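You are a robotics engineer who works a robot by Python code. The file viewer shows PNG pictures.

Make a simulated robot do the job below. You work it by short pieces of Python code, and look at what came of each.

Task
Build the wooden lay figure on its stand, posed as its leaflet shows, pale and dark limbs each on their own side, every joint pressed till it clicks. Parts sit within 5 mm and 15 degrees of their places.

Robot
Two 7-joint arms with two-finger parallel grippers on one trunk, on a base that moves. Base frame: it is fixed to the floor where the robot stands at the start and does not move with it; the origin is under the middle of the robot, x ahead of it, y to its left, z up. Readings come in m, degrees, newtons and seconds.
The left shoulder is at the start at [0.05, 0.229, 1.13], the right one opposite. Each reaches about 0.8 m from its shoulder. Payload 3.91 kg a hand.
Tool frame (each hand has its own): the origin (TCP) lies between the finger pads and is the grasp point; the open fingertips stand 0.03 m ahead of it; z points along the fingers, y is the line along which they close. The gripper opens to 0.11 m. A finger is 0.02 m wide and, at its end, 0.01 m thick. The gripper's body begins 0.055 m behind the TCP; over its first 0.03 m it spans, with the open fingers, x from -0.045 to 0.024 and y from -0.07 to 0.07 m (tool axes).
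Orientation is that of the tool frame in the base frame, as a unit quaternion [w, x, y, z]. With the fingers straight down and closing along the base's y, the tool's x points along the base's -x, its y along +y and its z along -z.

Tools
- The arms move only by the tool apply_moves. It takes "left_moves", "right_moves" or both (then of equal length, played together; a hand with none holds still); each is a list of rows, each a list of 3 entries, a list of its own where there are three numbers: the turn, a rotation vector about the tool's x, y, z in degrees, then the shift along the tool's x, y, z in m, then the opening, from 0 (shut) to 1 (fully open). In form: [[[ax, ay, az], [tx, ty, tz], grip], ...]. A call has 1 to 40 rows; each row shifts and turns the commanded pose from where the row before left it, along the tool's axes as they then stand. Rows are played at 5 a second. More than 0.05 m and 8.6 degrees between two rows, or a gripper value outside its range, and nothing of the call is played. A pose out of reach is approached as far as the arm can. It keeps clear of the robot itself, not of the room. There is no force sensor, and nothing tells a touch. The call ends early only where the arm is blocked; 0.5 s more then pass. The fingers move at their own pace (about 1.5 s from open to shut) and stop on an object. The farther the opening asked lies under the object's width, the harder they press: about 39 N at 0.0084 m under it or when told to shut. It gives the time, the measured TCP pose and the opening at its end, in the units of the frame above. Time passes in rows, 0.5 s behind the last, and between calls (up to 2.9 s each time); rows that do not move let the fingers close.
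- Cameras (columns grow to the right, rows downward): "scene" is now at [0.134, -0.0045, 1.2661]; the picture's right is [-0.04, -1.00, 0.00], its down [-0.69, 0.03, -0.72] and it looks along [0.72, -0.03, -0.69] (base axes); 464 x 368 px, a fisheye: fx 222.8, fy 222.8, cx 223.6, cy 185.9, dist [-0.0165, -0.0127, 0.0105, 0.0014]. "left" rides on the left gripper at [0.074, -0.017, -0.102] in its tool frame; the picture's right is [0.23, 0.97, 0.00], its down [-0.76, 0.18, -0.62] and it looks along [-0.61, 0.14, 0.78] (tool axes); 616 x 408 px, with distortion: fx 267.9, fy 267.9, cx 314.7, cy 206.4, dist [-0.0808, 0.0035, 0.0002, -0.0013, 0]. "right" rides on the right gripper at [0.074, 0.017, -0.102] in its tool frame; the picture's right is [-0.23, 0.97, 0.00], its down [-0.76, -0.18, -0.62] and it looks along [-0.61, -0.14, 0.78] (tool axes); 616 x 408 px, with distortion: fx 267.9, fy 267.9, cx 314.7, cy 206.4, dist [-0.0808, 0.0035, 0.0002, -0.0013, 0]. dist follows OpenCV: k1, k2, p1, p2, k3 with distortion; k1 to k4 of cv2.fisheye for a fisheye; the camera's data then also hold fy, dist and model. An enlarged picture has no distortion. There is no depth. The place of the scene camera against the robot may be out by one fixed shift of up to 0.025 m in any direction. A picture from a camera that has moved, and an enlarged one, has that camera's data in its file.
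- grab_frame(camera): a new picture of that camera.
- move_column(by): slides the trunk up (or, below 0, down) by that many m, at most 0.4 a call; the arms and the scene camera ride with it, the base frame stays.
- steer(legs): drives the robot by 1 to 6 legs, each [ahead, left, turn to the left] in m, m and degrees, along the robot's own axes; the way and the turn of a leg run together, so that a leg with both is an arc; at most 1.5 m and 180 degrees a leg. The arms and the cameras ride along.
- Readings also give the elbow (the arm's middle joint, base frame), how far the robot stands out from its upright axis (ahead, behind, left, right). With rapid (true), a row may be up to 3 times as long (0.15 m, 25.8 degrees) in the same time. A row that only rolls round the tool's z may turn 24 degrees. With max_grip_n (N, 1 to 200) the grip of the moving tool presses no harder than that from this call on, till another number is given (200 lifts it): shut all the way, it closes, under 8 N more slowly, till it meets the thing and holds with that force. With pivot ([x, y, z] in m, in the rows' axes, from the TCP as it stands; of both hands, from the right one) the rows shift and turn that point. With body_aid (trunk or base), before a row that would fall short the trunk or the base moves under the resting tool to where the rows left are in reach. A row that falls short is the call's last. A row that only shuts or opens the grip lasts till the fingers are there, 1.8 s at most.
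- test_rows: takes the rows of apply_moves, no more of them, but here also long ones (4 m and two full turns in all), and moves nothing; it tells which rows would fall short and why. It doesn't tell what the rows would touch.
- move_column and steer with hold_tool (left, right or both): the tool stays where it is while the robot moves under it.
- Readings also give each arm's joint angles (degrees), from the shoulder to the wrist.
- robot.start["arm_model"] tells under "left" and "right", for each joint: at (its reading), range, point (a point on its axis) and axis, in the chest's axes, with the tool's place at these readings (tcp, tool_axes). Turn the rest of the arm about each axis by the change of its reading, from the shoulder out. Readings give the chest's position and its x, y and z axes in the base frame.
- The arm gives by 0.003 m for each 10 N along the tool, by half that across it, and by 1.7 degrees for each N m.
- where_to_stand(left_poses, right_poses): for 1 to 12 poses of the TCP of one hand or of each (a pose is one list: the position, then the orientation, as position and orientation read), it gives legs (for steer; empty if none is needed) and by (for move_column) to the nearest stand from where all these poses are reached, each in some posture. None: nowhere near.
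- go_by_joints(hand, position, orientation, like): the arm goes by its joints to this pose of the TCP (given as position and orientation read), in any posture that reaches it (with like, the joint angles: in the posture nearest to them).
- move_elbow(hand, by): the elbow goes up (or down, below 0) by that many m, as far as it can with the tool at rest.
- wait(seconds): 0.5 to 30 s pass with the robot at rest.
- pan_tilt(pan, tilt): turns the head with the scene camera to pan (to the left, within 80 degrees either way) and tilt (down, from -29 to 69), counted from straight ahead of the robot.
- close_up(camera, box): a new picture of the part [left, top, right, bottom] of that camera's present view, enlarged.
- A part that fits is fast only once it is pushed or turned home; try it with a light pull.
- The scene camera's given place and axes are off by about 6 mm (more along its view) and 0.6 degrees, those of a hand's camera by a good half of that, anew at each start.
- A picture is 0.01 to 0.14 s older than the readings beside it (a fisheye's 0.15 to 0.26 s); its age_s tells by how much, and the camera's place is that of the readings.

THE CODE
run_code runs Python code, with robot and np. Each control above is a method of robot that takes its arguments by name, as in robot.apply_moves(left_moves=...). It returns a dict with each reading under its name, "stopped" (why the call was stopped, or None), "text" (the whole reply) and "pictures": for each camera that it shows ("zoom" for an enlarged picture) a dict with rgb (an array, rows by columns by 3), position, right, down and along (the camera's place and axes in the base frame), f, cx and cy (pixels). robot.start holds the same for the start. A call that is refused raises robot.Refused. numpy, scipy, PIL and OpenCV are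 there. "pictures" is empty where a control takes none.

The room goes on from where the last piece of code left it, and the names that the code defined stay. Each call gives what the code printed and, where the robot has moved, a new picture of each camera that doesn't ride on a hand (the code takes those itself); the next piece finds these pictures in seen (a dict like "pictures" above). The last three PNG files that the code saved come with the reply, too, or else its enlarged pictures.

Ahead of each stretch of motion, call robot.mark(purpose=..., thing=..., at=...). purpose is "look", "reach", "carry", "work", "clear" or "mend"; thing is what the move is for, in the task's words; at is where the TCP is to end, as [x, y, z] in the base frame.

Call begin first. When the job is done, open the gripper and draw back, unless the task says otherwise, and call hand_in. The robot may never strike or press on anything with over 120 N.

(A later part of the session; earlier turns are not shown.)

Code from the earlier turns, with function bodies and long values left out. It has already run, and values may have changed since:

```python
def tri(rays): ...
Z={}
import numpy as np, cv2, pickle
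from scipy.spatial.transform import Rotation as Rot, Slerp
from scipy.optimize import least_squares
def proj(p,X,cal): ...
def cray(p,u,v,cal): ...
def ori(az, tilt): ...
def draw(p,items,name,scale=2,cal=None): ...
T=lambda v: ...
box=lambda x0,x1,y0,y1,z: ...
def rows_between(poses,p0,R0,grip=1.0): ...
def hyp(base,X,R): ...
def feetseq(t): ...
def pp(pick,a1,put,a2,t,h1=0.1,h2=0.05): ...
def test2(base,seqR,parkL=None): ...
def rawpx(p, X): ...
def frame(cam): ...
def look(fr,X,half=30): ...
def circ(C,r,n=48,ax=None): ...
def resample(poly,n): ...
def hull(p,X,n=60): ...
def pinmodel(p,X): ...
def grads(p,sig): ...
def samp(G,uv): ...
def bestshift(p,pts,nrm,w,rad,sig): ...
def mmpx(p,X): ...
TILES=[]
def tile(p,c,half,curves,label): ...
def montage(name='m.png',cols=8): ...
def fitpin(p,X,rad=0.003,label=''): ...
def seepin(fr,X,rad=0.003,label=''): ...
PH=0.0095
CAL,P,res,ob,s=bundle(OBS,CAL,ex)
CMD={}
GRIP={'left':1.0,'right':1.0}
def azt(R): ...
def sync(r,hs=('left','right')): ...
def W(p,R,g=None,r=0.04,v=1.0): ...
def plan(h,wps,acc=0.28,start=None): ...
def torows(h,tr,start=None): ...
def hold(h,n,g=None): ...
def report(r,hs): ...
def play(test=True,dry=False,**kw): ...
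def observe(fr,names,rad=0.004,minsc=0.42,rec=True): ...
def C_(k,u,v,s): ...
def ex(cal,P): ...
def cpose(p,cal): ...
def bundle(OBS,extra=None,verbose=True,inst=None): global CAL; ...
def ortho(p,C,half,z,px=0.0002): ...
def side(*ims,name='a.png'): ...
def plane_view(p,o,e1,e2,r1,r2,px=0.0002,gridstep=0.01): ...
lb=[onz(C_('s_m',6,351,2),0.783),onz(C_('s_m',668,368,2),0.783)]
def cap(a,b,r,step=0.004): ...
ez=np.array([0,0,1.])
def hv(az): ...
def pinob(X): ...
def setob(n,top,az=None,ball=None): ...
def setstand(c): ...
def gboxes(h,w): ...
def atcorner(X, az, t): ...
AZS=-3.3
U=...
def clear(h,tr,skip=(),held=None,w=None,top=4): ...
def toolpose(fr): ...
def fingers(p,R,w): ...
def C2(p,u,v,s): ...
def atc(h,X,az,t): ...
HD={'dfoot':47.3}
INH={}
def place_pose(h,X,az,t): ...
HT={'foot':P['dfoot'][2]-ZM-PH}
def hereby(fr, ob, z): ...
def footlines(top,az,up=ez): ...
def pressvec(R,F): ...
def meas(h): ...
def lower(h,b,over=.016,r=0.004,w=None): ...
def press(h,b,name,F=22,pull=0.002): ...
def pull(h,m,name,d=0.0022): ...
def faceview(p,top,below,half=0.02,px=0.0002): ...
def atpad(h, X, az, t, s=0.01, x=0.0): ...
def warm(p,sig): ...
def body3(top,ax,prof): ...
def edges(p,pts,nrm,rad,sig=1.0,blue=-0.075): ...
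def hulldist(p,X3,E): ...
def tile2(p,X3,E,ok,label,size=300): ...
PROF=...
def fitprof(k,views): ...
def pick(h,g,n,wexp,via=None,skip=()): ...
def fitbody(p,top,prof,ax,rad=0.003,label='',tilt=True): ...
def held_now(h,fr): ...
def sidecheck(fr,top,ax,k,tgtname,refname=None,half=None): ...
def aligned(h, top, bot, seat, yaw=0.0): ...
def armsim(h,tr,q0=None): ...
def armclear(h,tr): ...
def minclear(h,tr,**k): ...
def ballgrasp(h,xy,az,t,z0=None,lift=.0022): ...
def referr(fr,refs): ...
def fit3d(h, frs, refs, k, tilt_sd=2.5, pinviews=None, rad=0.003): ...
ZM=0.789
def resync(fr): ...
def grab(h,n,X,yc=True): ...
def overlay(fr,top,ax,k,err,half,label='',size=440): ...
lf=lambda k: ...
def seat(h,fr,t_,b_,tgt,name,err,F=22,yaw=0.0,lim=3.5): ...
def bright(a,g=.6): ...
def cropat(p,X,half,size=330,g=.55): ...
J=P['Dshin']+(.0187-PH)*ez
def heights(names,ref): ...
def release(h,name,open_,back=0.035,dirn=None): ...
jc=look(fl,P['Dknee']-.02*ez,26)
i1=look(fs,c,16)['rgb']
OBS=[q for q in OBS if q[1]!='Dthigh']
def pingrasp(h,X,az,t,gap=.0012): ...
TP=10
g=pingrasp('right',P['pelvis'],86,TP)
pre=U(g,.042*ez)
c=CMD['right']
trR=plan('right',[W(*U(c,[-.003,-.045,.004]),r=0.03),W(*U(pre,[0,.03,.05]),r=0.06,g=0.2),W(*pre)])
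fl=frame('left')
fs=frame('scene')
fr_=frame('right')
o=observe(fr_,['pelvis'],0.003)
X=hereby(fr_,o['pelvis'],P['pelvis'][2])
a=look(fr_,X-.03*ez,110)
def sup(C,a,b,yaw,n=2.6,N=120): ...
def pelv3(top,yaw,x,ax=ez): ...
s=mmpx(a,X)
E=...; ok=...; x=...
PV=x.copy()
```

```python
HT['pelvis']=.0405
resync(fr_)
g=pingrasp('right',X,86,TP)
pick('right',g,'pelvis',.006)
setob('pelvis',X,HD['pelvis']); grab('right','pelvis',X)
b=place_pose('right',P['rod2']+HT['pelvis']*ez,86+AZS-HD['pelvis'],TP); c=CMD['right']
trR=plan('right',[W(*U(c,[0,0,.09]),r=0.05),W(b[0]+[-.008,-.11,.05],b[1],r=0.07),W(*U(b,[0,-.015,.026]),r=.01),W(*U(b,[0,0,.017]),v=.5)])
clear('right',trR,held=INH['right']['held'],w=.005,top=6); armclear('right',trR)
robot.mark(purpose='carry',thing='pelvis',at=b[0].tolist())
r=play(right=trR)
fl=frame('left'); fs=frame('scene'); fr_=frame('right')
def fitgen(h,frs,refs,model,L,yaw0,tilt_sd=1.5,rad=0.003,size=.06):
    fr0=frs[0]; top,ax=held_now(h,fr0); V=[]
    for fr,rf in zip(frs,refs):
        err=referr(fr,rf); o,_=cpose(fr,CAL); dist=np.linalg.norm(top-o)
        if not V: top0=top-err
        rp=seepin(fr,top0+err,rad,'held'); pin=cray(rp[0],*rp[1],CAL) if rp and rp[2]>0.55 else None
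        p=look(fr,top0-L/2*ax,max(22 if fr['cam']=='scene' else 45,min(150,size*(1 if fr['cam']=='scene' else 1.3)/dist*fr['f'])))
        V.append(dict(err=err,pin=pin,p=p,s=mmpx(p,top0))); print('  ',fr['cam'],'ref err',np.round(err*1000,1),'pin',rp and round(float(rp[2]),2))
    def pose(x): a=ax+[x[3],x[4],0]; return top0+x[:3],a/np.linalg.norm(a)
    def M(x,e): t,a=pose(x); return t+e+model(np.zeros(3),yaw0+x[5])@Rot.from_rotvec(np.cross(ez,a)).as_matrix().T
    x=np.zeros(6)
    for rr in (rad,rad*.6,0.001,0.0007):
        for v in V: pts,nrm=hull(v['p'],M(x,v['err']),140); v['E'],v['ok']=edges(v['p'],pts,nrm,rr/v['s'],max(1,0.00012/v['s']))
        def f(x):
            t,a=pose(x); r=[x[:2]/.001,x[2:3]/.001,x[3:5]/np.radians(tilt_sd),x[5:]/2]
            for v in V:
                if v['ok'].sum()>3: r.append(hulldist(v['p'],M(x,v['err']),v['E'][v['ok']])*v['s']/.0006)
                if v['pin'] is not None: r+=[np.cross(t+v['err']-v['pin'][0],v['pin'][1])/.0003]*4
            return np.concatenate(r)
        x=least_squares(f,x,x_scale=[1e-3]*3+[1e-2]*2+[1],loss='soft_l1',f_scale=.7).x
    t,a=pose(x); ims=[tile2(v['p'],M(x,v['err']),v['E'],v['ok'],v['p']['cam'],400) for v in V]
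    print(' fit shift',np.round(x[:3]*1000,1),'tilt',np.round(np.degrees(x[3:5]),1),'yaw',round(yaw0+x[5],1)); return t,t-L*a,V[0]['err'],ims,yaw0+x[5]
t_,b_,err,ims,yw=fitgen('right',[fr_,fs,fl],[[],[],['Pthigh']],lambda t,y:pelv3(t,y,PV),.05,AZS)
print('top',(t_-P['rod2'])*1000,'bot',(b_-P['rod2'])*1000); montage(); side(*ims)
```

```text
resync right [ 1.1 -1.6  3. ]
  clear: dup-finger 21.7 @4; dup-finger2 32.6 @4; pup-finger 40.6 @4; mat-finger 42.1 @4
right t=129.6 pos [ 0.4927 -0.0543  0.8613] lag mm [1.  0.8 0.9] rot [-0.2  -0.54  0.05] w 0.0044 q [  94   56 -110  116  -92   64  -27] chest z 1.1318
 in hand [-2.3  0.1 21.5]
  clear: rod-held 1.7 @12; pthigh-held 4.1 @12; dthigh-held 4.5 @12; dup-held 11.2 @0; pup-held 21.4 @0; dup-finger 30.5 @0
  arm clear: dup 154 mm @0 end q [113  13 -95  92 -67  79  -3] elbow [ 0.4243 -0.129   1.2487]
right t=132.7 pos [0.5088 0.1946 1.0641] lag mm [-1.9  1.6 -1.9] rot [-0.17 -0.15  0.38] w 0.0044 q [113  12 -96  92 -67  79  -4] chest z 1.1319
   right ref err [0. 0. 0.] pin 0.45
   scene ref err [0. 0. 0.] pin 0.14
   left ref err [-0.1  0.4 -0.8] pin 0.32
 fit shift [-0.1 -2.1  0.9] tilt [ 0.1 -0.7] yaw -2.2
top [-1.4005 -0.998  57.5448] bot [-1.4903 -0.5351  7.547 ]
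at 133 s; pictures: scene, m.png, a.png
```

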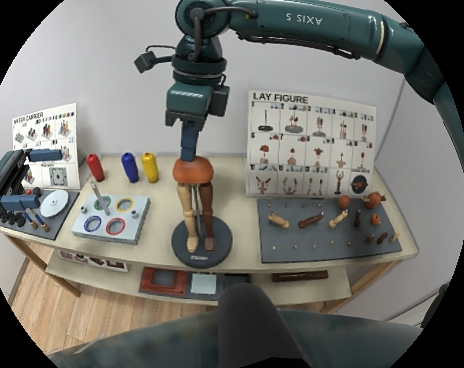

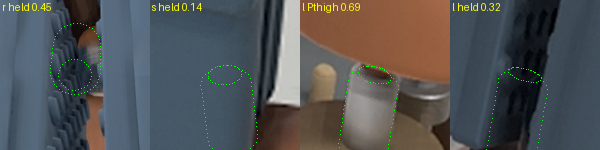

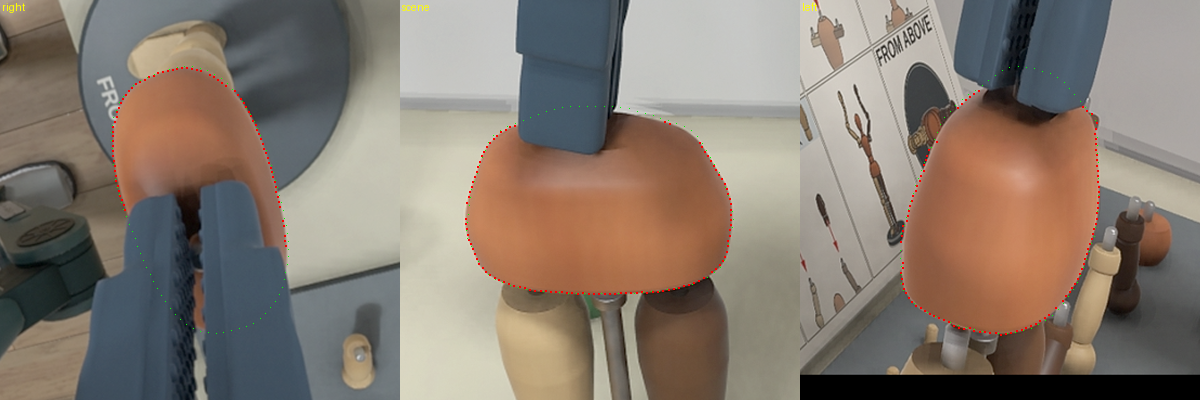

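```python
def fitgen(h,frs,refs,model,L,yaw0,tilt_sd=1.5,rad=0.003,size=.06,usepin=True,yaw_sd=2,pinoff=None,tsz=400):
    fr0=frs[0]; top,ax=held_now(h,fr0); V=[]
    for fr,rf in zip(frs,refs):
        err=referr(fr,rf); o,_=cpose(fr,CAL); dist=np.linalg.norm(top-o)
        if not V: top0=top-err
        rp=seepin(fr,top0+err,rad,'held') if usepin else None; pin=cray(rp[0],*rp[1],CAL) if rp and rp[2]>0.55 else None
        p=look(fr,top0-L/2*ax,max(22 if fr['cam']=='scene' else 45,min(150,size*(1 if fr['cam']=='scene' else 1.3)/dist*fr['f'])))
        sd=0.0002 if np.any(err) else {'scene':.00025,'left':.0005}.get(fr['cam'],.001) if fr is not fr0 else .001
        V.append(dict(err=err,pin=pin,p=p,s=mmpx(p,top0),sd=sd)); print('  ',fr['cam'],'ref err',np.round(err*1000,1),'pin',rp and round(float(rp[2]),2))
    def pose(x): a=ax+[x[3],x[4],0]; return top0+x[:3],a/np.linalg.norm(a)
    def M(x,i): t,a=pose(x); return t+V[i]['err']+x[6+3*i:9+3*i]+model(np.zeros(3),yaw0+x[5])@Rot.from_rotvec(np.cross(ez,a)).as_matrix().T
    x=np.zeros(6+3*len(V))
    for rr in (rad,rad*.6,0.001,0.0007):
        for i,v in enumerate(V): pts,nrm=hull(v['p'],M(x,i),140); v['E'],v['ok']=edges(v['p'],pts,nrm,rr/v['s'],max(1,0.00012/v['s']))
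        def f(x):
            t,a=pose(x); r=[(x[:3]+x[6:9])/.001,x[2:3]/.001,x[3:5]/np.radians(tilt_sd),x[5:6]/yaw_sd]
            for i,v in enumerate(V):
                e=x[6+3*i:9+3*i]; r.append(e/v['sd'])
                if v['ok'].sum()>3: d=hulldist(v['p'],M(x,i),v['E'][v['ok']])*v['s']/.0002; r.append(np.sign(d)*np.sqrt(np.log1p(d*d))*0.4)
                if v['pin'] is not None: r.append(np.cross(t+v['err']+e-v['pin'][0],v['pin'][1])/.00015)
            return np.concatenate(r)
        s=least_squares(f,x,x_scale=[1e-3]*3+[1e-2]*2+[1]+[1e-3]*(3*len(V))); x=s.x
    t,a=pose(x); ims=[tile2(v['p'],M(x,i),v['E'],v['ok'],v['p']['cam'],tsz) for i,v in enumerate(V)]
    print(' fit shift',np.round(x[:3]*1000,1),'tilt',np.round(np.degrees(x[3:5]),1),'yaw',round(yaw0+x[5],1),'cam offs',np.round(x[6:]*1000,1)); return t,t-L*a,V[0]['err']+x[6:9],ims,yaw0+x[5]
t_,b_,err,ims,yw=fitgen('right',[fr_,fs,fl],[[],[],[]],lambda t,y:pelv3(t,y,PV),.05,AZS,usepin=False,tilt_sd=.7)
print('top',(t_-P['rod2'])*1000,'bot',(b_-P['rod2'])*1000); TILES.clear()
```

```text
right ref err [0. 0. 0.] pin None
   scene ref err [0. 0. 0.] pin None
   left ref err [0. 0. 0.] pin None
 fit shift [ 0.4 -1.3  0.4] tilt [0.1 0.1] yaw -3.4 cam offs [-0.9 -0.6 -0.3  0.1  0.1  0.1 -0.1 -0.1 -0.1]
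top [-0.8672 -0.1296 57.0017] bot [-0.959  -0.3751  7.0024]
at 133 s; pictures: 812_zoom.png, 813_zoom.png, 814_zoom.png
```

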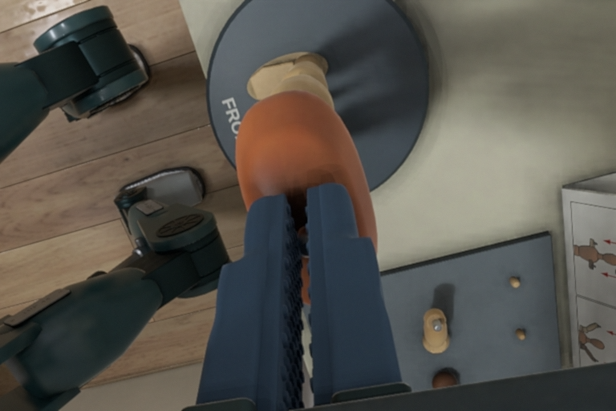

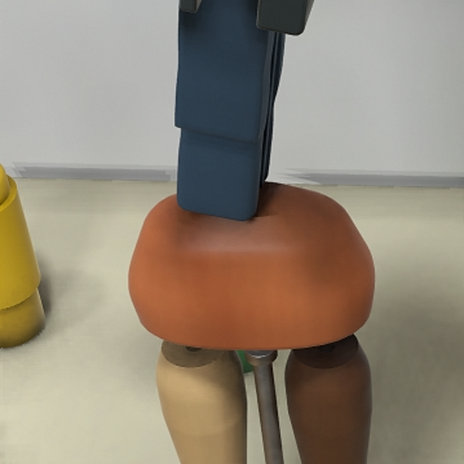

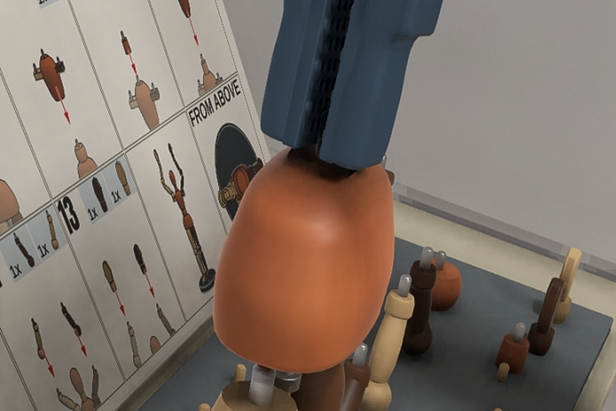

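```python
b,m=seat('right',fr_,t_,b_,P['rod2'],'pelvis',err,F=40)
def jointpics(Jp,half=.03,size=330,cams=('left','scene')):
    out=[]
    for c_ in cams:
        fr=frame(c_); o,_=cpose(fr,CAL); p=look(fr,Jp,max(16 if c_=='scene' else 26,half*1.5/np.linalg.norm(Jp-o)*fr['f'])); out.append(cropat(p,Jp,half,size,.65))
    return out
def weakpull(h,b,m,name,N=4,up=.004):
    n=np.array([b[0][0],b[0][1],m[2]]); R=b[1]
    robot.mark(purpose='work',thing=name+' (light pull to check)',at=(n+up*ez).tolist())
    tr=plan(h,[W(n,R,v=0.05)]); play(**{h:tr+[tr[-1]]},test=False,max_grip_n=N)
    tr=plan(h,[W(n+up*ez,R,v=0.04)]); play(**{h:tr},test=False)
Jp=P['rod2']-PH*ez
i1=jointpics(Jp,.035)
weakpull('right',b,m,'pelvis'); i2=jointpics(Jp,.035)
side(i1[0],i2[0],i1[1],i2[1])
```

```text
resync [-0.3  1.8 -1.4]
 lean 0.3 deg shift [  1.    0.4 -16.5]
  clear: rod-finger 30.6 @3; dthigh-finger 35.8 @3; pthigh-finger 35.9 @3
right t=133.7 pos [0.5108 0.1938 1.0499] lag mm [-0.4 -1.   1.3] rot [ 0.48 -0.02  0.16] w 0.0044 q [112  13 -97  93 -69  77  -3] chest z 1.132
 lowered, off seat mm [-0.5 -1.   1.9]
right t=135.2 pos [0.5101 0.1945 1.0495] lag mm [-1.3 -1.3 13.2] rot [ 0.18 -0.71 -0.07] w 0.0044 q [112  13 -97  93 -69  77  -3] chest z 1.131
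 pressed, off seat mm [-0.9 -0.1  0.8] force ~43 N
right t=136.7 pos [0.5108 0.1945 1.0474] lag mm [-0.4 -0.3 -1.6] rot [-0.19 -0.28 -0.03] w 0.0051 q [112  12 -97  93 -69  77  -3] chest z 1.1313
right t=137.8 pos [0.5109 0.1948 1.053 ] lag mm [-0.3 -0.   0. ] rot [ 0.23 -0.22 -0.11] w 0.0056 q [112  13 -96  93 -68  78  -3] chest z 1.1315
at 138 s; pictures: scene, a.png
```

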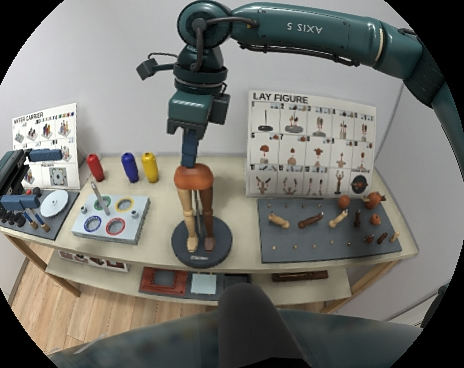

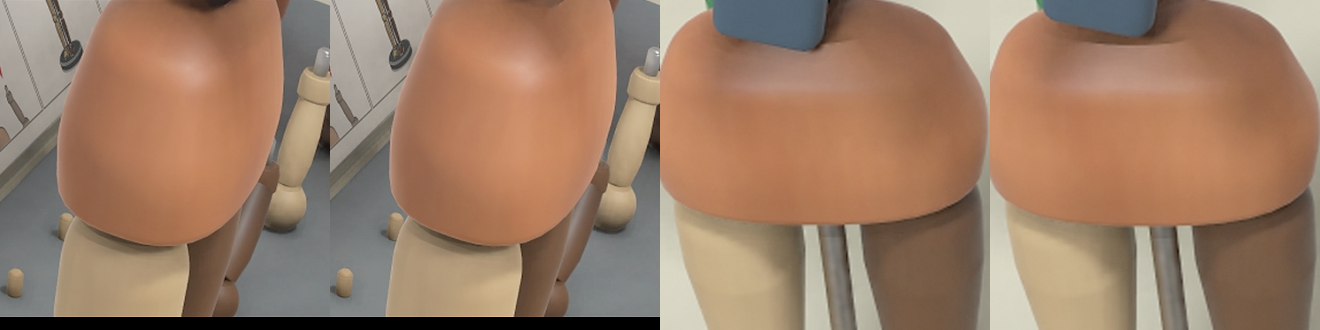

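```python
release('right','pelvis',0.2,back=0.02)
P['Pelvis']=P['rod2']+HT['pelvis']*ez; setob('pelvis',P['Pelvis'],AZS)
fr_=frame('right'); observe(fr_,['Pelvis'],0.003)
setob('waist',P['waist']); print(P['waist'])
for az in (20,45,70,90):
    g=ballgrasp('right',P['waist'],az,TP,lift=.004); print(az); clear('right',[(g[0]+k*ez,g[1],.046/.11) for k in (0,.02,.04)],skip=['waist'])
fs=frame('scene'); fl=frame('left'); observe(fl,['Pelvis'],0.003); observe(fs,['Pelvis'],0.003); montage()
a=look(fl,P['waist'],26); b_=look(fs,P['waist']-.015*ez,16)
side(faceview(a,P['waist'],.04,.025,.00012),faceview(b_,P['waist'],.05,.025,.00012))
```

```text
right t=139.7 pos [0.51   0.1896 1.073 ] lag mm [-0.7 -1.7  0.3] rot [ 0.14 -0.3  -0.12] w 0.0226 q [113  13 -95  92 -67  80  -4] chest z 1.1314
right {'Pelvis': ([0.5, 0.4], 0.78)}
[ 0.5227 -0.3083  0.8195]
20
  clear: mat-finger 4.0 @0; peg_waist-finger 10.3 @0; chest-finger 11.2 @1; chest-finger2 16.4 @0
45
  clear: chest-finger -0.9 @1; chest-finger2 1.2 @0; mat-finger 4.0 @0; peg_waist-finger 18.6 @0
70
  clear: chest-finger2 -6.1 @0; chest-finger -1.1 @0; mat-finger 4.0 @0; chest-slide 17.5 @0
90
  clear: chest-finger2 -6.4 @0; chest-finger -1.4 @0; mat-finger 4.0 @0; peg_waist-finger 13.3 @0
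left {'Pelvis': ([0.3, 1.0], 0.52)}
scene {'Pelvis': ([0.0, 1.8], 0.55)}
at 140 s; pictures: scene, m.png, a.png
```

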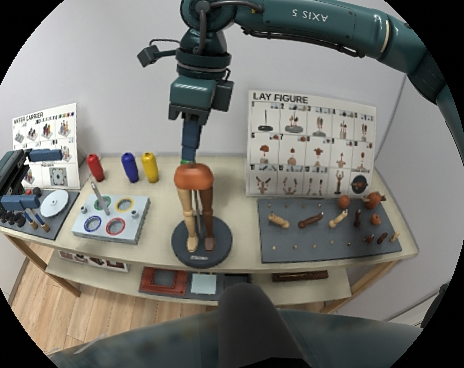

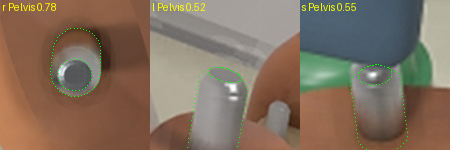

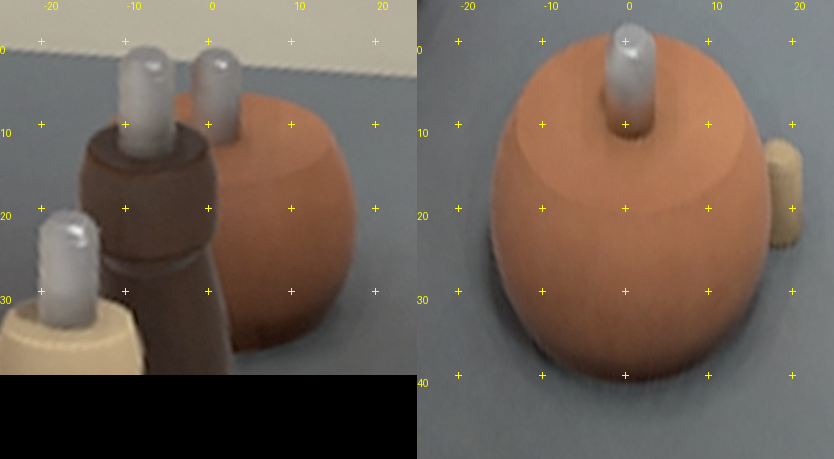

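```python
OBS=[q for q in OBS if not(q[1]=='Pelvis' and Z[q[0]]['cam']=='scene')]
P['Pelvis'][2]=1.0266
AW=18
g=ballgrasp('right',P['waist'],AW,TP,lift=.004); pre=U(g,.062*ez); c=CMD['right']
trR=plan('right',[W(*U(c,[0,-.06,.01]),r=0.05),W(pre[0]+[-.005,.08,.085],ori(35,TP),r=0.08,g=0.41),W(*pre)])
clear('right',trR); armclear('right',trR)
robot.mark(purpose='reach',thing='waist',at=g[0].tolist())
r=play(right=trR)
fl=frame('left'); fs=frame('scene'); fr_=frame('right')
o=observe(fr_,['waist','chest','chestp','chestd'],0.005); observe(fs,['Pelvis','chestp','neck'],0.004); observe(fl,['Pelvis','chestp'],0.004); montage()
res=bundle(OBS,ex,inst=(0.0005,0.1),verbose=True)
for n in ['Pelvis','waist','chest','chestp','chestd']: print(n,P[n])
side(fr_['rgb'])
```

```text
clear: pelvis-finger 21.2 @0; chest-finger 22.2 @15; waist-finger 42.0 @15; dfore-finger 44.6 @13
  arm clear: chest 176 mm @15 end q [ 103   81 -116   99  -90   67   -1] elbow [ 0.2039 -0.384   1.1375]
right t=143.4 pos [ 0.5197 -0.3095  0.8822] lag mm [-1.5 -0.9 -2.1] rot [-0.   -0.34 -0.22] w 0.0453 q [ 100   82 -112   99  -90   67   -1] chest z 1.132
right {'waist': ([0.4, -0.7], 0.49), 'chest': ([0.8, -0.8], 0.7), 'chestp': ([0.2, -0.1], 0.74), 'chestd': ([0.0, -0.1], 0.67)}
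scene {'Pelvis': ([-0.3, -0.5], 0.75), 'chestp': ([-0.2, 0.8], 0.5), 'neck': ([-0.6, 1.3], 0.53)}
left {'Pelvis': ([0.4, 1.3], 0.56), 'chestp': ([0.9, 1.2], 0.71)}
scene [-0.062  0.026 -0.02 ] [ -5.33  11.53 -20.19] +- [0.6  0.45 0.63]
left [-0.029  0.135 -0.069] [ 2.44 -2.25  0.52] +- [0.34 0.41 0.57]
right [ 0.045 -0.086 -0.144] [-1.51 -0.95  2.34] +- [0.28 0.34 0.55]
drive [0.49 0.21] -0.016 rms 0.63 out [('scene', 'z430', 'neck', [1.0, -4.8]), ('left', 'z431', 'Pelvis', [0.3, -5.1])]
Pelvis [0.5112 0.1944 1.0269]
waist [ 0.5228 -0.3083  0.8193]
chest [ 0.5811 -0.3211  0.859 ]
chestp [ 0.5843 -0.2822  0.8428]
chestd [ 0.5778 -0.3598  0.8434]
at 143 s; pictures: scene, m.png, a.png
```

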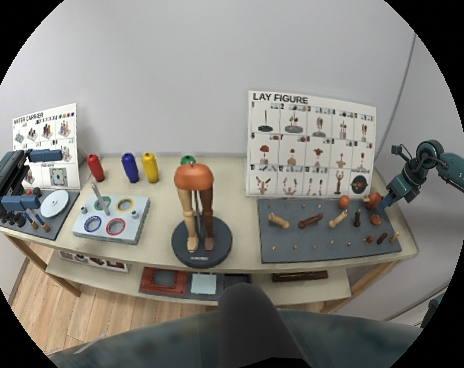

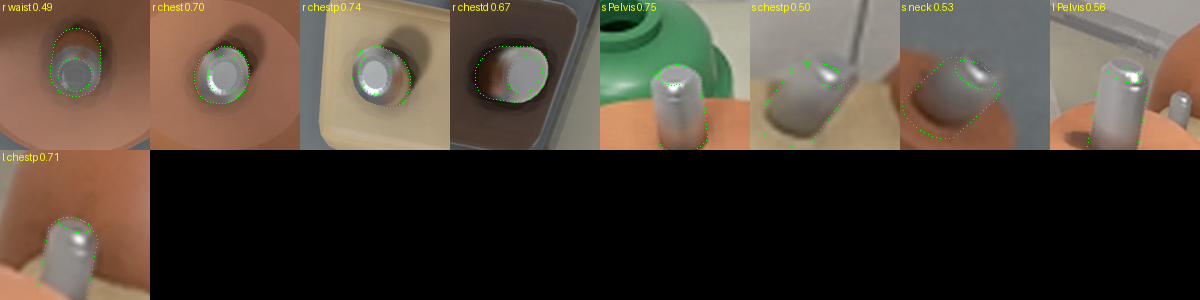

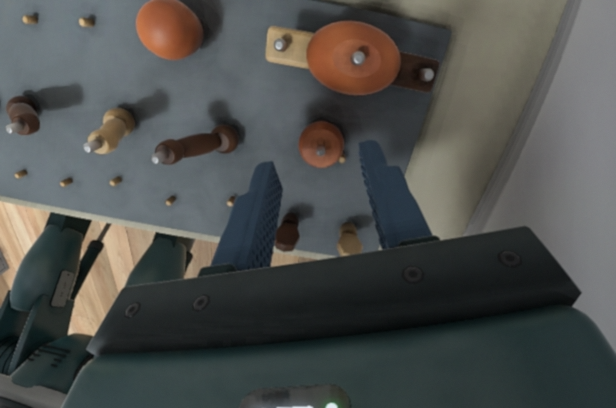

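```python
OBS=[q for q in OBS if not((q[1]=='Pelvis' and Z[q[0]]['cam']=='left') or q[0] in('z430','z429'))]
res=bundle(OBS,ex,inst=(0.0005,0.1),verbose=False); print(P['Pelvis'])
PROF['waist']=[(.0095,.0135),(.013,.0154),(.0195,.0166),(.026,.0156),(.0297,.0135)]; HT['waist']=.0202
X=hereby(fr_,o['waist'],P['waist'][2]); resync(fr_)
g=ballgrasp('right',X,AW,TP,lift=.004)
pick('right',g,'waist',.033)
grab('right','waist',X)
b=place_pose('right',P['Pelvis']+HT['waist']*ez,70,TP); c=CMD['right']
trR=plan('right',[W(*U(c,[0,0,.12]),r=0.06),W(b[0]+[0,-.12,.04],ori(62,TP),r=0.09),W(*U(b,[0,0,.018]))])
clear('right',trR,held=INH['right']['held'],w=.032,top=6); armclear('right',trR)
robot.mark(purpose='carry',thing='waist',at=b[0].tolist())
r=play(right=trR)
fl=frame('left'); fs=frame('scene'); fr_=frame('right')
rev=lambda k:(lambda t,y:body3(t,ez,PROF[k]))
t_,b_,err,ims,yw=fitgen('right',[fr_,fs,fl],[[],[],[]],rev('waist'),.0297,0,tilt_sd=.7,size=.04)
print('top',(t_-P['Pelvis'])*1000,'bot',(b_-P['Pelvis'])*1000); montage(); side(*ims)
```

```text
[0.5112 0.1944 1.0272]
 resync right [-0.6 -0.7 -1.5]
  clear: mat-finger 4.0 @5; peg_waist-finger 10.0 @5; chest-finger 12.1 @3; chest-finger2 16.9 @5
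right t=145.5 pos [ 0.5212 -0.3106  0.823 ] lag mm [-0.7 -1.7  0.7] rot [-0.01  0.12  0.36] w 0.0315 q [  95   78 -119   95  -91   57   -2] chest z 1.1337
 in hand [0.9 0.1 3.6]
  clear: pelvis-held 1.6 @17; peg_waist-held 2.6 @0; peg_waist-finger 7.1 @0; mat-finger 10.0 @0; chest-finger 11.7 @1; chest-held 16.5 @1
  arm clear: chest 126 mm @0 end q [113  13 -95  93 -69  79   9] elbow [ 0.4236 -0.1289  1.2517]
right t=149.5 pos [0.5098 0.1938 1.0697] lag mm [-0.8  0.8  0.9] rot [-0.09  0.12  0.13] w 0.0315 q [114  12 -95  93 -68  79   9] chest z 1.1308
   right ref err [0. 0. 0.] pin 0.86
   scene ref err [0. 0. 0.] pin 0.19
   left ref err [0. 0. 0.] pin 0.65
 fit shift [ 1.2 -1.7 -0.3] tilt [-0.2 -0.4] yaw 0.0 cam offs [-1.1  1.2 -0.7  0.2 -0.2  0.2 -0.4  0.4 -0.8]
top [-2.5637 -0.2616 38.7433] bot [-2.5847 -0.0411  9.0442]
at 150 s; pictures: scene, m.png, a.png
```

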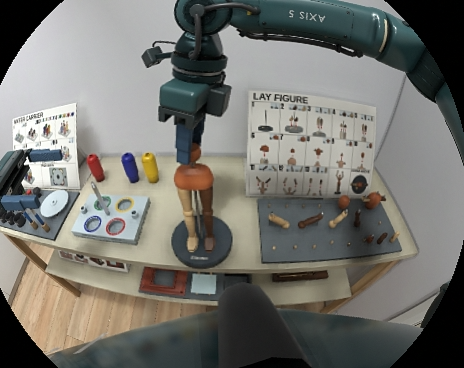

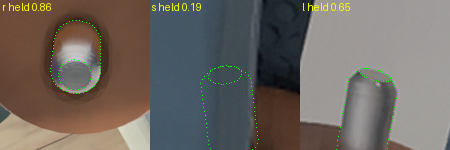

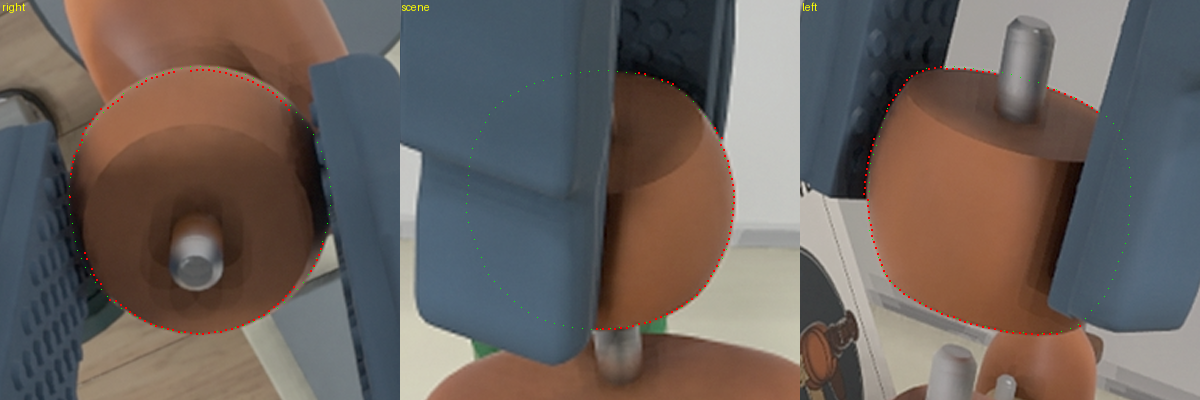

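```python
b,m=seat('right',fr_,t_,b_,P['Pelvis'],'waist',err,F=26)
Jp=P['Pelvis']-PH*ez
i1=jointpics(Jp+.008*ez,.025)
weakpull('right',b,m,'waist',up=.003); i2=jointpics(Jp+.008*ez,.025)
side(i1[0],i2[0],i1[1],i2[1])
```

```text
resync [-2.6  0.3  0.8]
 lean 0.4 deg shift [  2.6   0.  -18.5]
  clear: pelvis-finger 7.5 @3; pelvis-finger2 29.9 @3; rod-finger 36.9 @3
right t=150.6 pos [0.5097 0.1941 1.052 ] lag mm [-0.8  0.5  0.4] rot [ 0.   -0.08  0.21] w 0.0315 q [112  12 -97  93 -70  78   9] chest z 1.1309
 lowered, off seat mm [-0.7  0.3  0.6]
right t=151.7 pos [0.5103 0.1924 1.0516] lag mm [-0.5 -1.8  8.1] rot [ 0.13 -0.25  0.04] w 0.0315 q [112  12 -97  93 -70  78   9] chest z 1.1314
 pressed, off seat mm [-0.3 -0.7  0.8] force ~29 N
right t=152.9 pos [0.5107 0.1938 1.0488] lag mm [ 0.2  0.2 -3.1] rot [-0.16 -0.04  0.05] w 0.0325 q [112  12 -97  93 -70  78   9] chest z 1.1321
right t=153.6 pos [0.5107 0.1936 1.0531] lag mm [ 0.2  0.  -1.8] rot [ 0.   -0.06  0.05] w 0.0325 q [112  12 -96  93 -70  78   9] chest z 1.1322
at 154 s; pictures: scene, a.png
```

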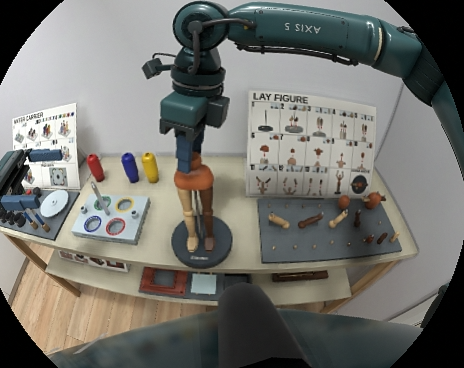

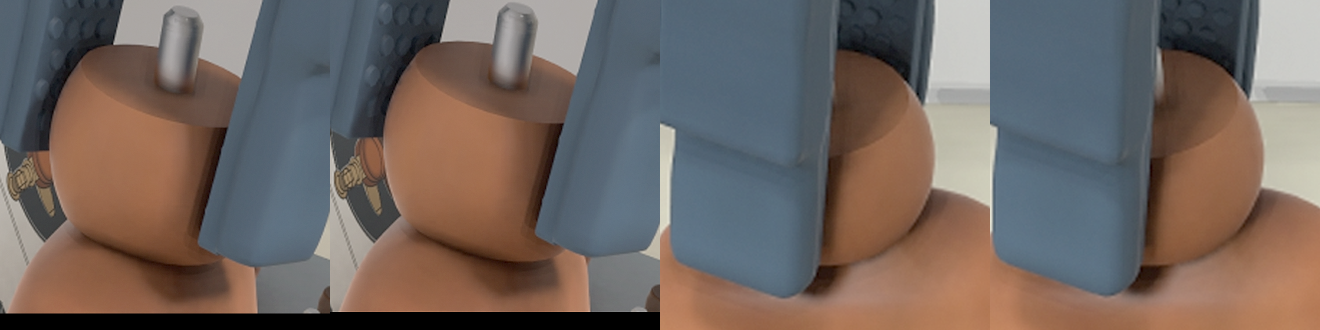

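```python
release('right','waist',0.45,back=0.028)
P['Waist']=P['Pelvis']+HT['waist']*ez; setob('waist',P['Waist'])
fr_=frame('right'); fl=frame('left'); observe(fr_,['Waist'],0.003); observe(fl,['Waist'],0.003)
HD['chest']=np.degrees(np.arctan2(*(P['chestp']-P['chestd'])[1::-1]))-90; print(HD['chest']); setob('chest',P['chest'],HD['chest'])
g=atpad('right',P['chest']-.031*ez,90+HD['chest'],TP); pre=U(g,.056*ez); c=CMD['right']
trR=plan('right',[W(*U(c,[0.005,-.06,.01]),r=0.05),W(pre[0]+[-.01,.07,.07],ori(82,TP),r=0.08,g=0.52),W(*pre)])
clear('right',trR); armclear('right',trR); clear('right',[(g[0],g[1],.52)],skip=['chest'])
robot.mark(purpose='reach',thing='chest',at=g[0].tolist())
r=play(right=trR)
fl=frame('left'); fs=frame('scene'); fr_=frame('right')
o=observe(fr_,['chest','chestp','chestd'],0.004); observe(fs,['Waist'],0.003); observe(fl,['Waist'],0.003); montage()
res=bundle(OBS,ex,inst=(0.0005,0.1),verbose=False)
for n in ['Pelvis','Waist','chest','chestp','chestd']: print(n,P[n])
a=look(fr_,P['chest']-.02*ez,150)
side(a['rgb'],faceview(Z['s_m'],P['chest'],.095,.055,.00024),*jointpics(Jp+.008*ez,.025,cams=['left']))
```

```text
right t=155.5 pos [0.5097 0.1905 1.0808] lag mm [ 0.7  1.3 -1.7] rot [-0.03 -0.22  0.04] w 0.0496 q [115  13 -95  92 -67  80   8] chest z 1.132
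right {'Waist': ([-1.1, -0.1], 0.86)}
left {'Waist': ([-0.4, -0.2], 0.54)}
-4.7864283063001665
  clear: waist-finger 21.3 @0; chest-finger 28.8 @15; pelvis-finger 36.2 @0; leaflet-finger 42.1 @15
  arm clear: leaflet 112 mm @15 end q [  95   67 -106   72  -74   79  -83] elbow [ 0.2815 -0.3586  1.1389]
  clear: leaflet-finger 19.8 @0; leaflet-finger2 26.9 @0; mat-finger 27.5 @0; leaflet-body 32.3 @0
right t=159.2 pos [ 0.5846 -0.3241  0.9025] lag mm [3.8 0.2 0.7] rot [0.07 0.06 0.4 ] w 0.0574 q [  94   66 -104   70  -74   79  -84] chest z 1.1334
right {'chest': ([-1.2, 0.8], 0.7), 'chestp': ([-1.1, 0.9], 0.72), 'chestd': ([-1.2, 0.6], 0.61)}
scene {'Waist': ([-0.2, 0.2], 0.61)}
left {'Waist': ([-0.7, 0.9], 0.6)}
Pelvis [0.5113 0.1944 1.0271]
Waist [0.5109 0.1946 1.0474]
chest [ 0.5809 -0.3213  0.8592]
chestp [ 0.5841 -0.2824  0.8431]
chestd [ 0.5776 -0.36    0.8436]
at 159 s; pictures: scene, m.png, a.png
```

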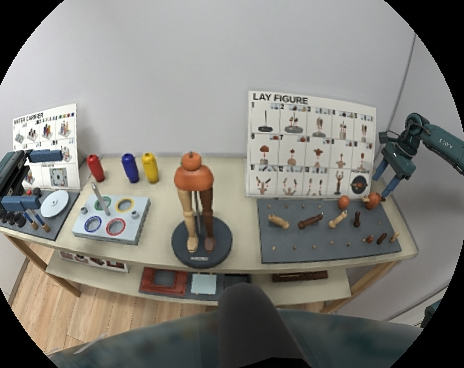

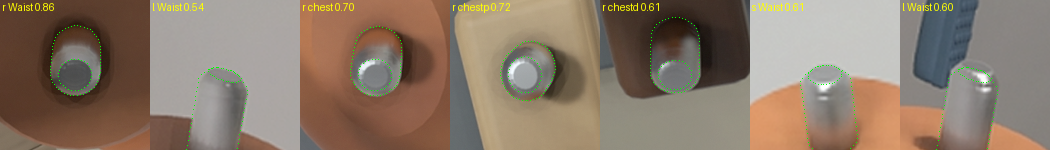

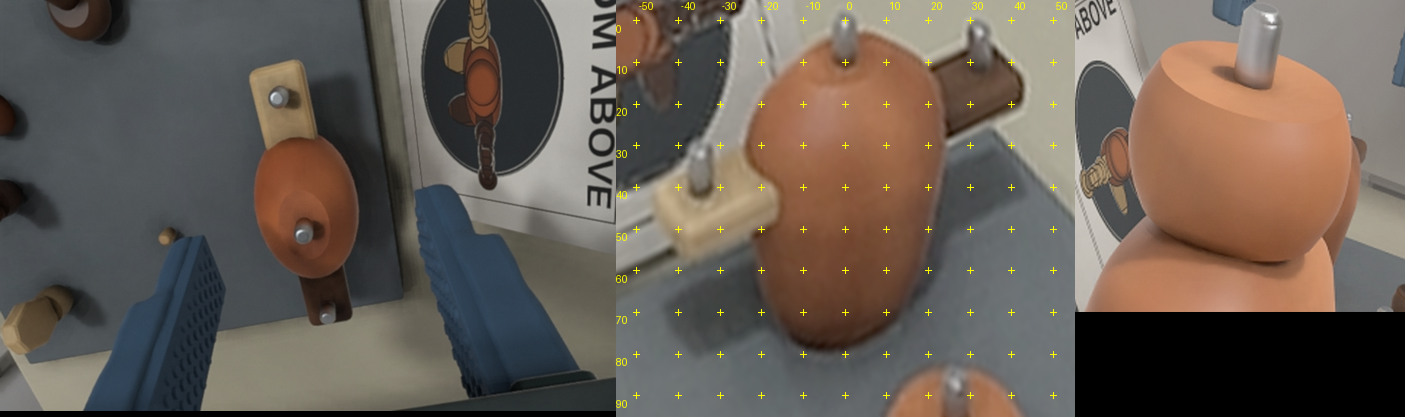

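```python
X=hereby(fr_,o['chest'],P['chest'][2]); Xp=hereby(fr_,o['chestp'],P['chestp'][2]); Xd=hereby(fr_,o['chestd'],P['chestd'][2])
HD['chest']=np.degrees(np.arctan2(*(Xp-Xd)[1::-1]))-90; print(HD['chest'],Xp-X,Xd-X)
e1=(lb[1]-lb[0])/np.linalg.norm(lb[1]-lb[0]); nrm_=np.cross(ez,e1); up=nrm_*.44+ez*.898
C0=lb[0]+e1*.372+up*.058
a2=look(fr_,C0,95)
side(plane_view(a2,C0,e1,-up,(-.05,.05),(-.045,.045),0.0001,None))
```

```text
-4.799157793825287 [ 0.0033  0.0389 -0.0161] [-0.0032 -0.0386 -0.0156]
at 159 s; pictures: a.png
```

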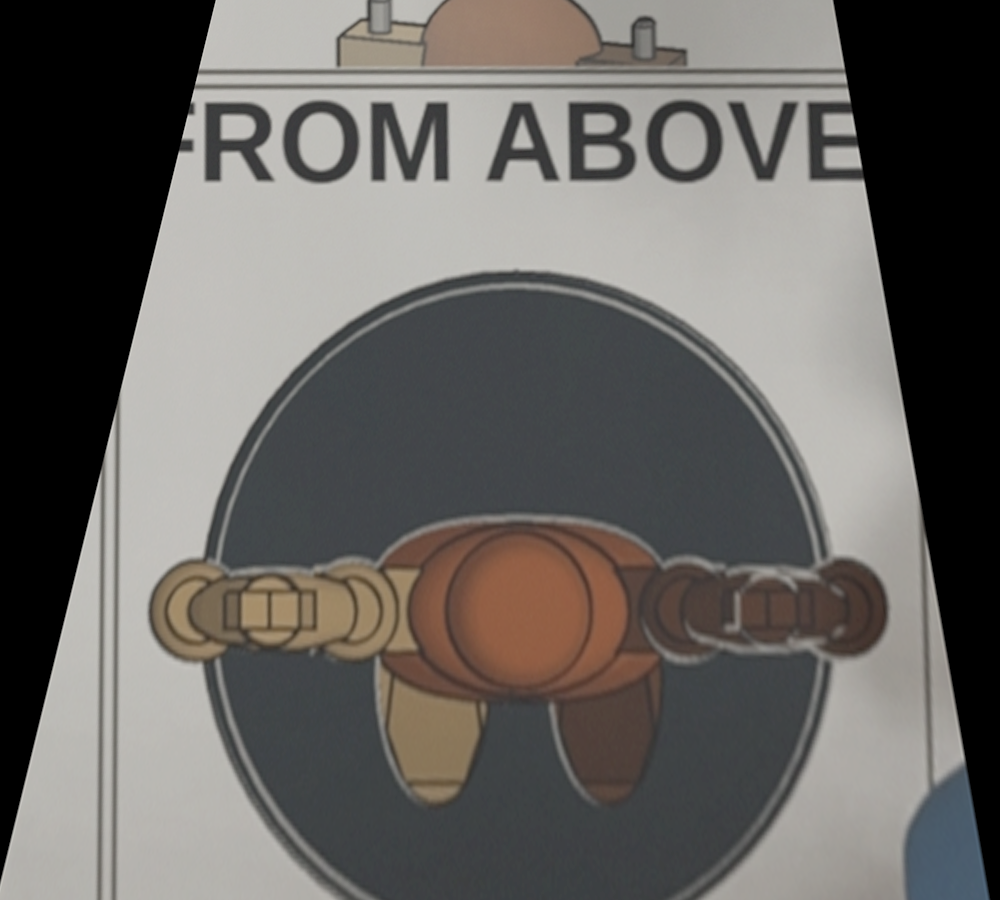

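```python
HT['chest']=.0603
resync(fr_)
g=atpad('right',X-.032*ez,90+HD['chest'],TP)
pick('right',g,'chest',.037)
setob('chest',X,HD['chest']); grab('right','chest',X)
b=place_pose('right',P['Waist']+HT['chest']*ez,90+AZS,TP); c=CMD['right']
trR=plan('right',[W(*U(c,[0,0,.14]),r=0.07),W(b[0]+[0.01,-.15,.035],b[1],r=0.1),W(*U(b,[0,0,.018]))])
clear('right',trR,held=INH['right']['held'],w=.036,top=6); armclear('right',trR)
robot.mark(purpose='carry',thing='chest',at=b[0].tolist())
r=play(right=trR)
fl=frame('left'); fs=frame('scene'); fr_=frame('right')
top,ax=held_now('right',fr_); print((top-P['Waist'])*1000,ax)
sh={'chest':top,'chestp':top-.016*ax+.039*hv(90+AZS),'chestd':top-.016*ax-.039*hv(90+AZS)}
rr={}
for fr in (fr_,fs,fl):
    for n,Y in sh.items():
        q=seepin(fr,Y,0.003,n)
        if q: rr[fr['cam'],n]=q; print(fr['cam'],n,np.round(q[3]*1000,1),round(float(q[2]),2))
montage()
side(*jointpics(P['Waist']+.02*ez,.05,440))
```

```text
resync right [ 2.9 -0.5  1. ]
  clear: leaflet-finger 20.8 @4; mat-finger 26.6 @4; leaflet-finger2 27.8 @4; peg_waist-finger 31.5 @4
right t=161.2 pos [ 0.5813 -0.3256  0.8431] lag mm [ 1.9 -0.8 -1.8] rot [-0.34 -0.14  0.07] w 0.036 q [  87   65 -105   68  -74   71  -86] chest z 1.1334
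 in hand [  5.6   0.1 -13.9]
  clear: waist-held 3.8 @18; pelvis-held 23.7 @18; leaflet-held 30.9 @0; mat-finger 32.4 @0; leaflet-finger 32.6 @0; leaflet-body 35.7 @0
  arm clear: leaflet 93 mm @0 end q [116  12 -92  87 -63  85 -11] elbow [ 0.4184 -0.1264  1.2657]
right t=165.5 pos [0.5116 0.1939 1.1061] lag mm [ 1.   2.5 -4.9] rot [-0.27 -0.34 -0.15] w 0.036 q [116  12 -93  87 -63  84 -11] chest z 1.1321
[-0.1421  1.8242 73.3707] [-0.003   0.0052  1.    ]
right chest [ 0.6 -0.6] 0.86
right chestp [ 0.4 -1. ] 0.83
right chestd [ 0.2 -0.9] 0.67
scene chest [-0.1  0.7] 0.03
scene chestp [-2.  -1.4] 0.76
scene chestd [-2.  -1.5] 0.74
at 165 s; pictures: scene, m.png, a.png
```

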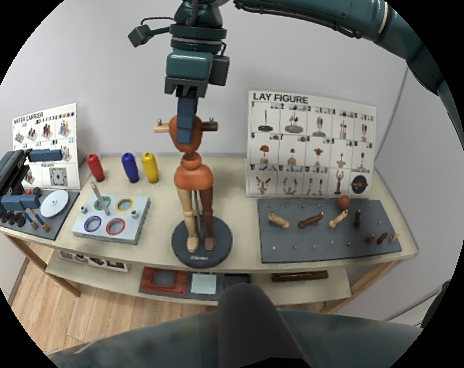

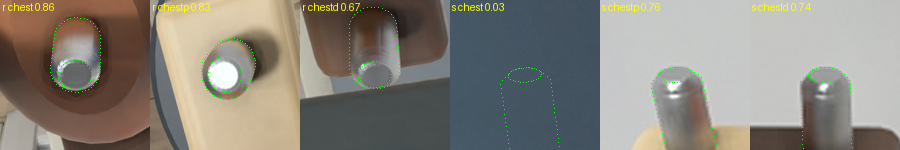

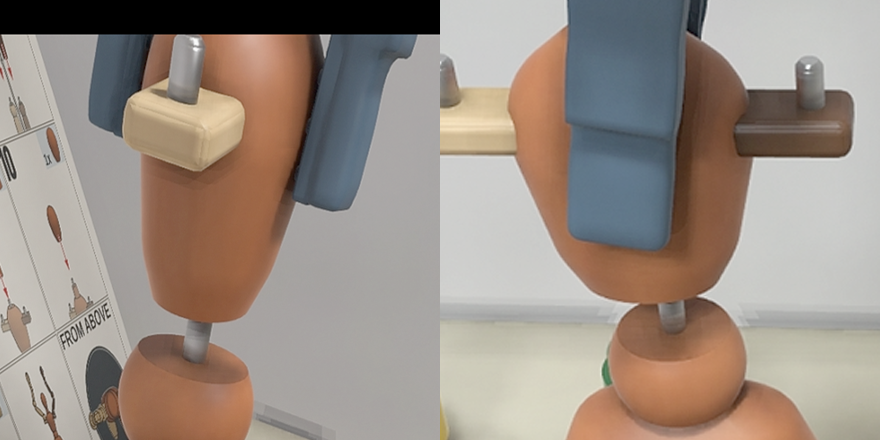

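```python
def midline(p,X,r,rad=.003):
    o,_=cpose(p,CAL); d=X-o; d[2]=0; l=np.cross(ez,d/np.linalg.norm(d)); out=[]; Wm,I=warm(p,max(1,0.0001/mmpx(p,X)))
    for sg in (1,-1):
        t=np.arange(r-rad,r+rad,.00005); es=[]
        for dz in (-.001,0,.001):
            uv=proj(p,X+dz*ez+sg*t[:,None]*l,CAL); c=samp(I,uv[None])[0]; w=samp(Wm,uv[None])[0,:,0]
            g_=np.linalg.norm(c[:-6]-c[6:],axis=1)*(np.clip(w[:-6]-w[6:],0,None)+.002); es.append(t[3:-3][g_.argmax()])
        out.append(np.median(es))
    return (out[0]-out[1])/2,(out[0]+out[1])/2,l
for fr,rs in ((fl,(.0125,.015)),(fs,(.018,.0215))):
    p=look(fr,P['Waist']+.005*ez,30 if fr is fs else 45)
    print(fr['cam'],[ (np.round(q[0]*1000,2),np.round(q[1]*1000,1)) for q in (midline(p,P['Waist']-.0195*ez,.0166),midline(p,P['Waist']+.009*ez,rs[0],.004),midline(p,P['Waist']+.02*ez,rs[1],.004))],midline(p,P['Waist'],.01)[2])
for n in ('chestp','chestd'):
    Y,e=tri([cray(rr[c_,n][0],*rr[c_,n][1],CAL) for c_ in ('right','scene')]); print(n,(Y-P['Waist'])*1000,np.array(e)*1000); sh[n+'m']=Y
print('yaw',np.degrees(np.arctan2(*(sh['chestpm']-sh['chestdm'])[1::-1]))-90,'mid',((sh['chestpm']+sh['chestdm'])/2-P['Waist'])*1000)
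```

```text
left [(np.float64(0.8), np.float64(16.8)), (np.float64(1.9), np.float64(13.9)), (np.float64(1.77), np.float64(16.4))] [ 0.983   0.1836 -0.    ]
scene [(np.float64(0.2), np.float64(16.7)), (np.float64(3.0), np.float64(18.3)), (np.float64(3.18), np.float64(22.0))] [-0.1326  0.9912  0.    ]
chestp [ 2.9075 42.0306 58.6121] [0.4537 0.4537]
chestd [ -1.6565 -35.2042  58.5997] [0.0487 0.0487]
yaw -3.3818074986761104 mid [ 0.6255  3.4132 58.6059]
at 165 s; pictures: 922_zoom.png, 923_zoom.png
```

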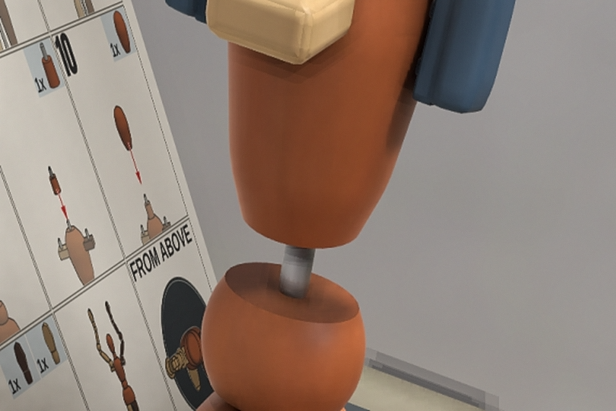

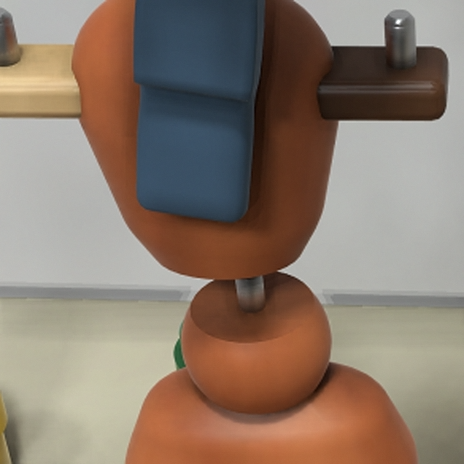

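```python
T0=P['Waist']; t_=T0+[.0006,.0032,.0745]; b_=T0+[.0005,.00295,.0047]
err=np.array([.0001,.0007,0])
b,m=seat('right',fr_,t_,b_,T0,'chest',err,F=26)
Jp=T0-PH*ez
i1=jointpics(Jp+.004*ez,.025)
weakpull('right',b,m,'chest',up=.003); i2=jointpics(Jp+.004*ez,.025)
side(i1[0],i2[0],i1[1],i2[1])
```

```text
resync [-0.2  1.  -4.9]
 lean 0.2 deg shift [ -0.5  -3.  -14.2]
  clear: waist-finger 23.5 @3; pelvis-finger 40.5 @3; waist-finger2 50.0 @3
right t=166.5 pos [0.5087 0.19   1.0938] lag mm [-1.1  0.6  1.4] rot [ 0.23 -0.18  0.06] w 0.036 q [116  13 -94  90 -64  82 -10] chest z 1.1328
 lowered, off seat mm [-0.9  0.3  2.2]
right t=167.6 pos [0.511  0.1902 1.0913] lag mm [1.1 0.2 7.1] rot [ 0.22 -0.49 -0.13] w 0.036 q [115  13 -94  90 -64  82 -10] chest z 1.1328
 pressed, off seat mm [0.8 0.7 0.4] force ~27 N
right t=169.0 pos [0.5102 0.188  1.0918] lag mm [ 0.4 -1.4 -0.5] rot [-0.32  0.42 -0.05] w 0.0371 q [115  13 -94  89 -64  82 -10] chest z 1.1327
right t=169.7 pos [0.5108 0.1891 1.095 ] lag mm [ 1.  -0.3 -0.3] rot [-0.33  0.41  0.03] w 0.0372 q [116  12 -94  89 -63  82 -11] chest z 1.1327
at 170 s; pictures: scene, a.png
```

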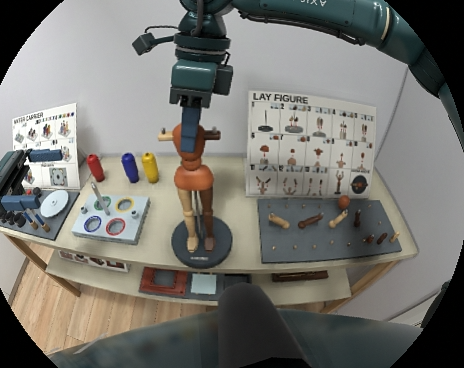

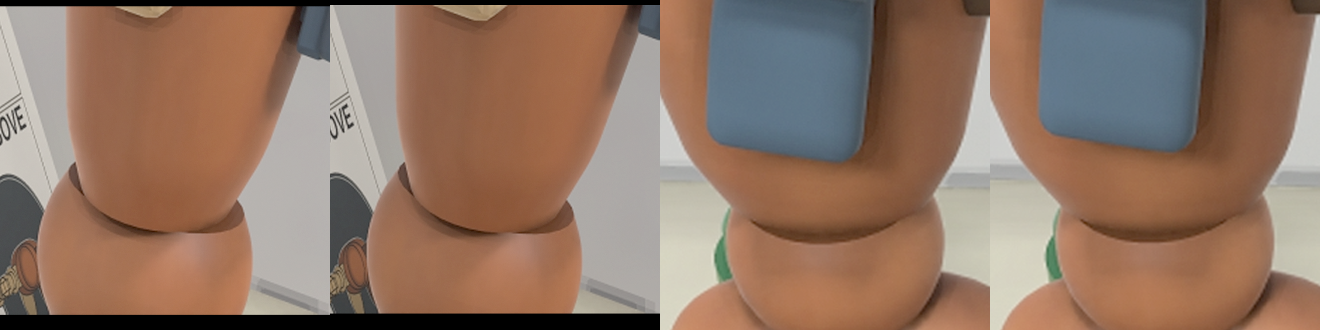

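```python
release('right','chest',0.5,back=0.03)
P['Chest']=P['Waist']+HT['chest']*ez; P['Shp']=P['Chest']-.016*ez+.0388*hv(90+AZS); P['Shd']=P['Chest']-.016*ez-.0388*hv(90+AZS); setob('chest',P['Chest'],AZS)
fr_=frame('right'); fs=frame('scene'); observe(fr_,['Chest','Shp','Shd'],0.003); observe(fs,['Shp','Shd'],0.003); montage()
Cc=P['Chest']; ly=hv(90+AZS)
def tst(dz,seq):
    rr_=rows_between([(q[0]-dz*ez,q[1]) for q in seq],*CMD['right']); print(dz,robot.test_rows(right_moves=rr_)['text'][:170])
for dz in (0.10,0.13):
    s0=[U(CMD['right'],[0,0,dz])]
    tst(dz,s0+pp((0.463,-0.256,0.80),50,Cc,70,10)+pp((0.588,-0.209,0.82),70,Cc+.04*ez,75,10)+pp((0.536,-0.06,0.80),84,Cc-.039*ly-.016*ez,87,10))
    tst(dz,s0+pp((0.538,-0.014,0.80),84,Cc+.039*ly-.016*ez,87,10)+pp((0.527,-0.149,0.80),84,Cc+.078*ly+.03*ez,87,10)+pp((0.519,-0.233,0.80),84,Cc-.078*ly+.03*ez,87,10))
    tst(dz,s0+pp((0.444,-0.338,0.81),84,Cc+.058*ly+.1*ez,87,10)+pp((0.449,-0.286,0.81),84,Cc-.058*ly+.1*ez,87,10))
```

```text
right t=171.6 pos [0.5102 0.1835 1.1254] lag mm [ 0.8 -0.7  0.5] rot [ 0.32  0.23 -0.07] w 0.0552 q [118  13 -92  87 -61  86 -12] chest z 1.1327
right {'Chest': ([0.8, 0.0], 0.86), 'Shp': ([1.0, -0.1], 0.82), 'Shd': ([0.6, 0.1], 0.72)}
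scene {'Shp': ([0.1, 0.0], 0.74), 'Shd': ([0.2, 0.2], 0.72)}
0.1 every row is in reach
0.1 every row is in reach
0.1 every row is in reach
0.13 every row is in reach
0.13 every row is in reach
0.13 every row is in reach
at 172 s; pictures: scene, m.png
```

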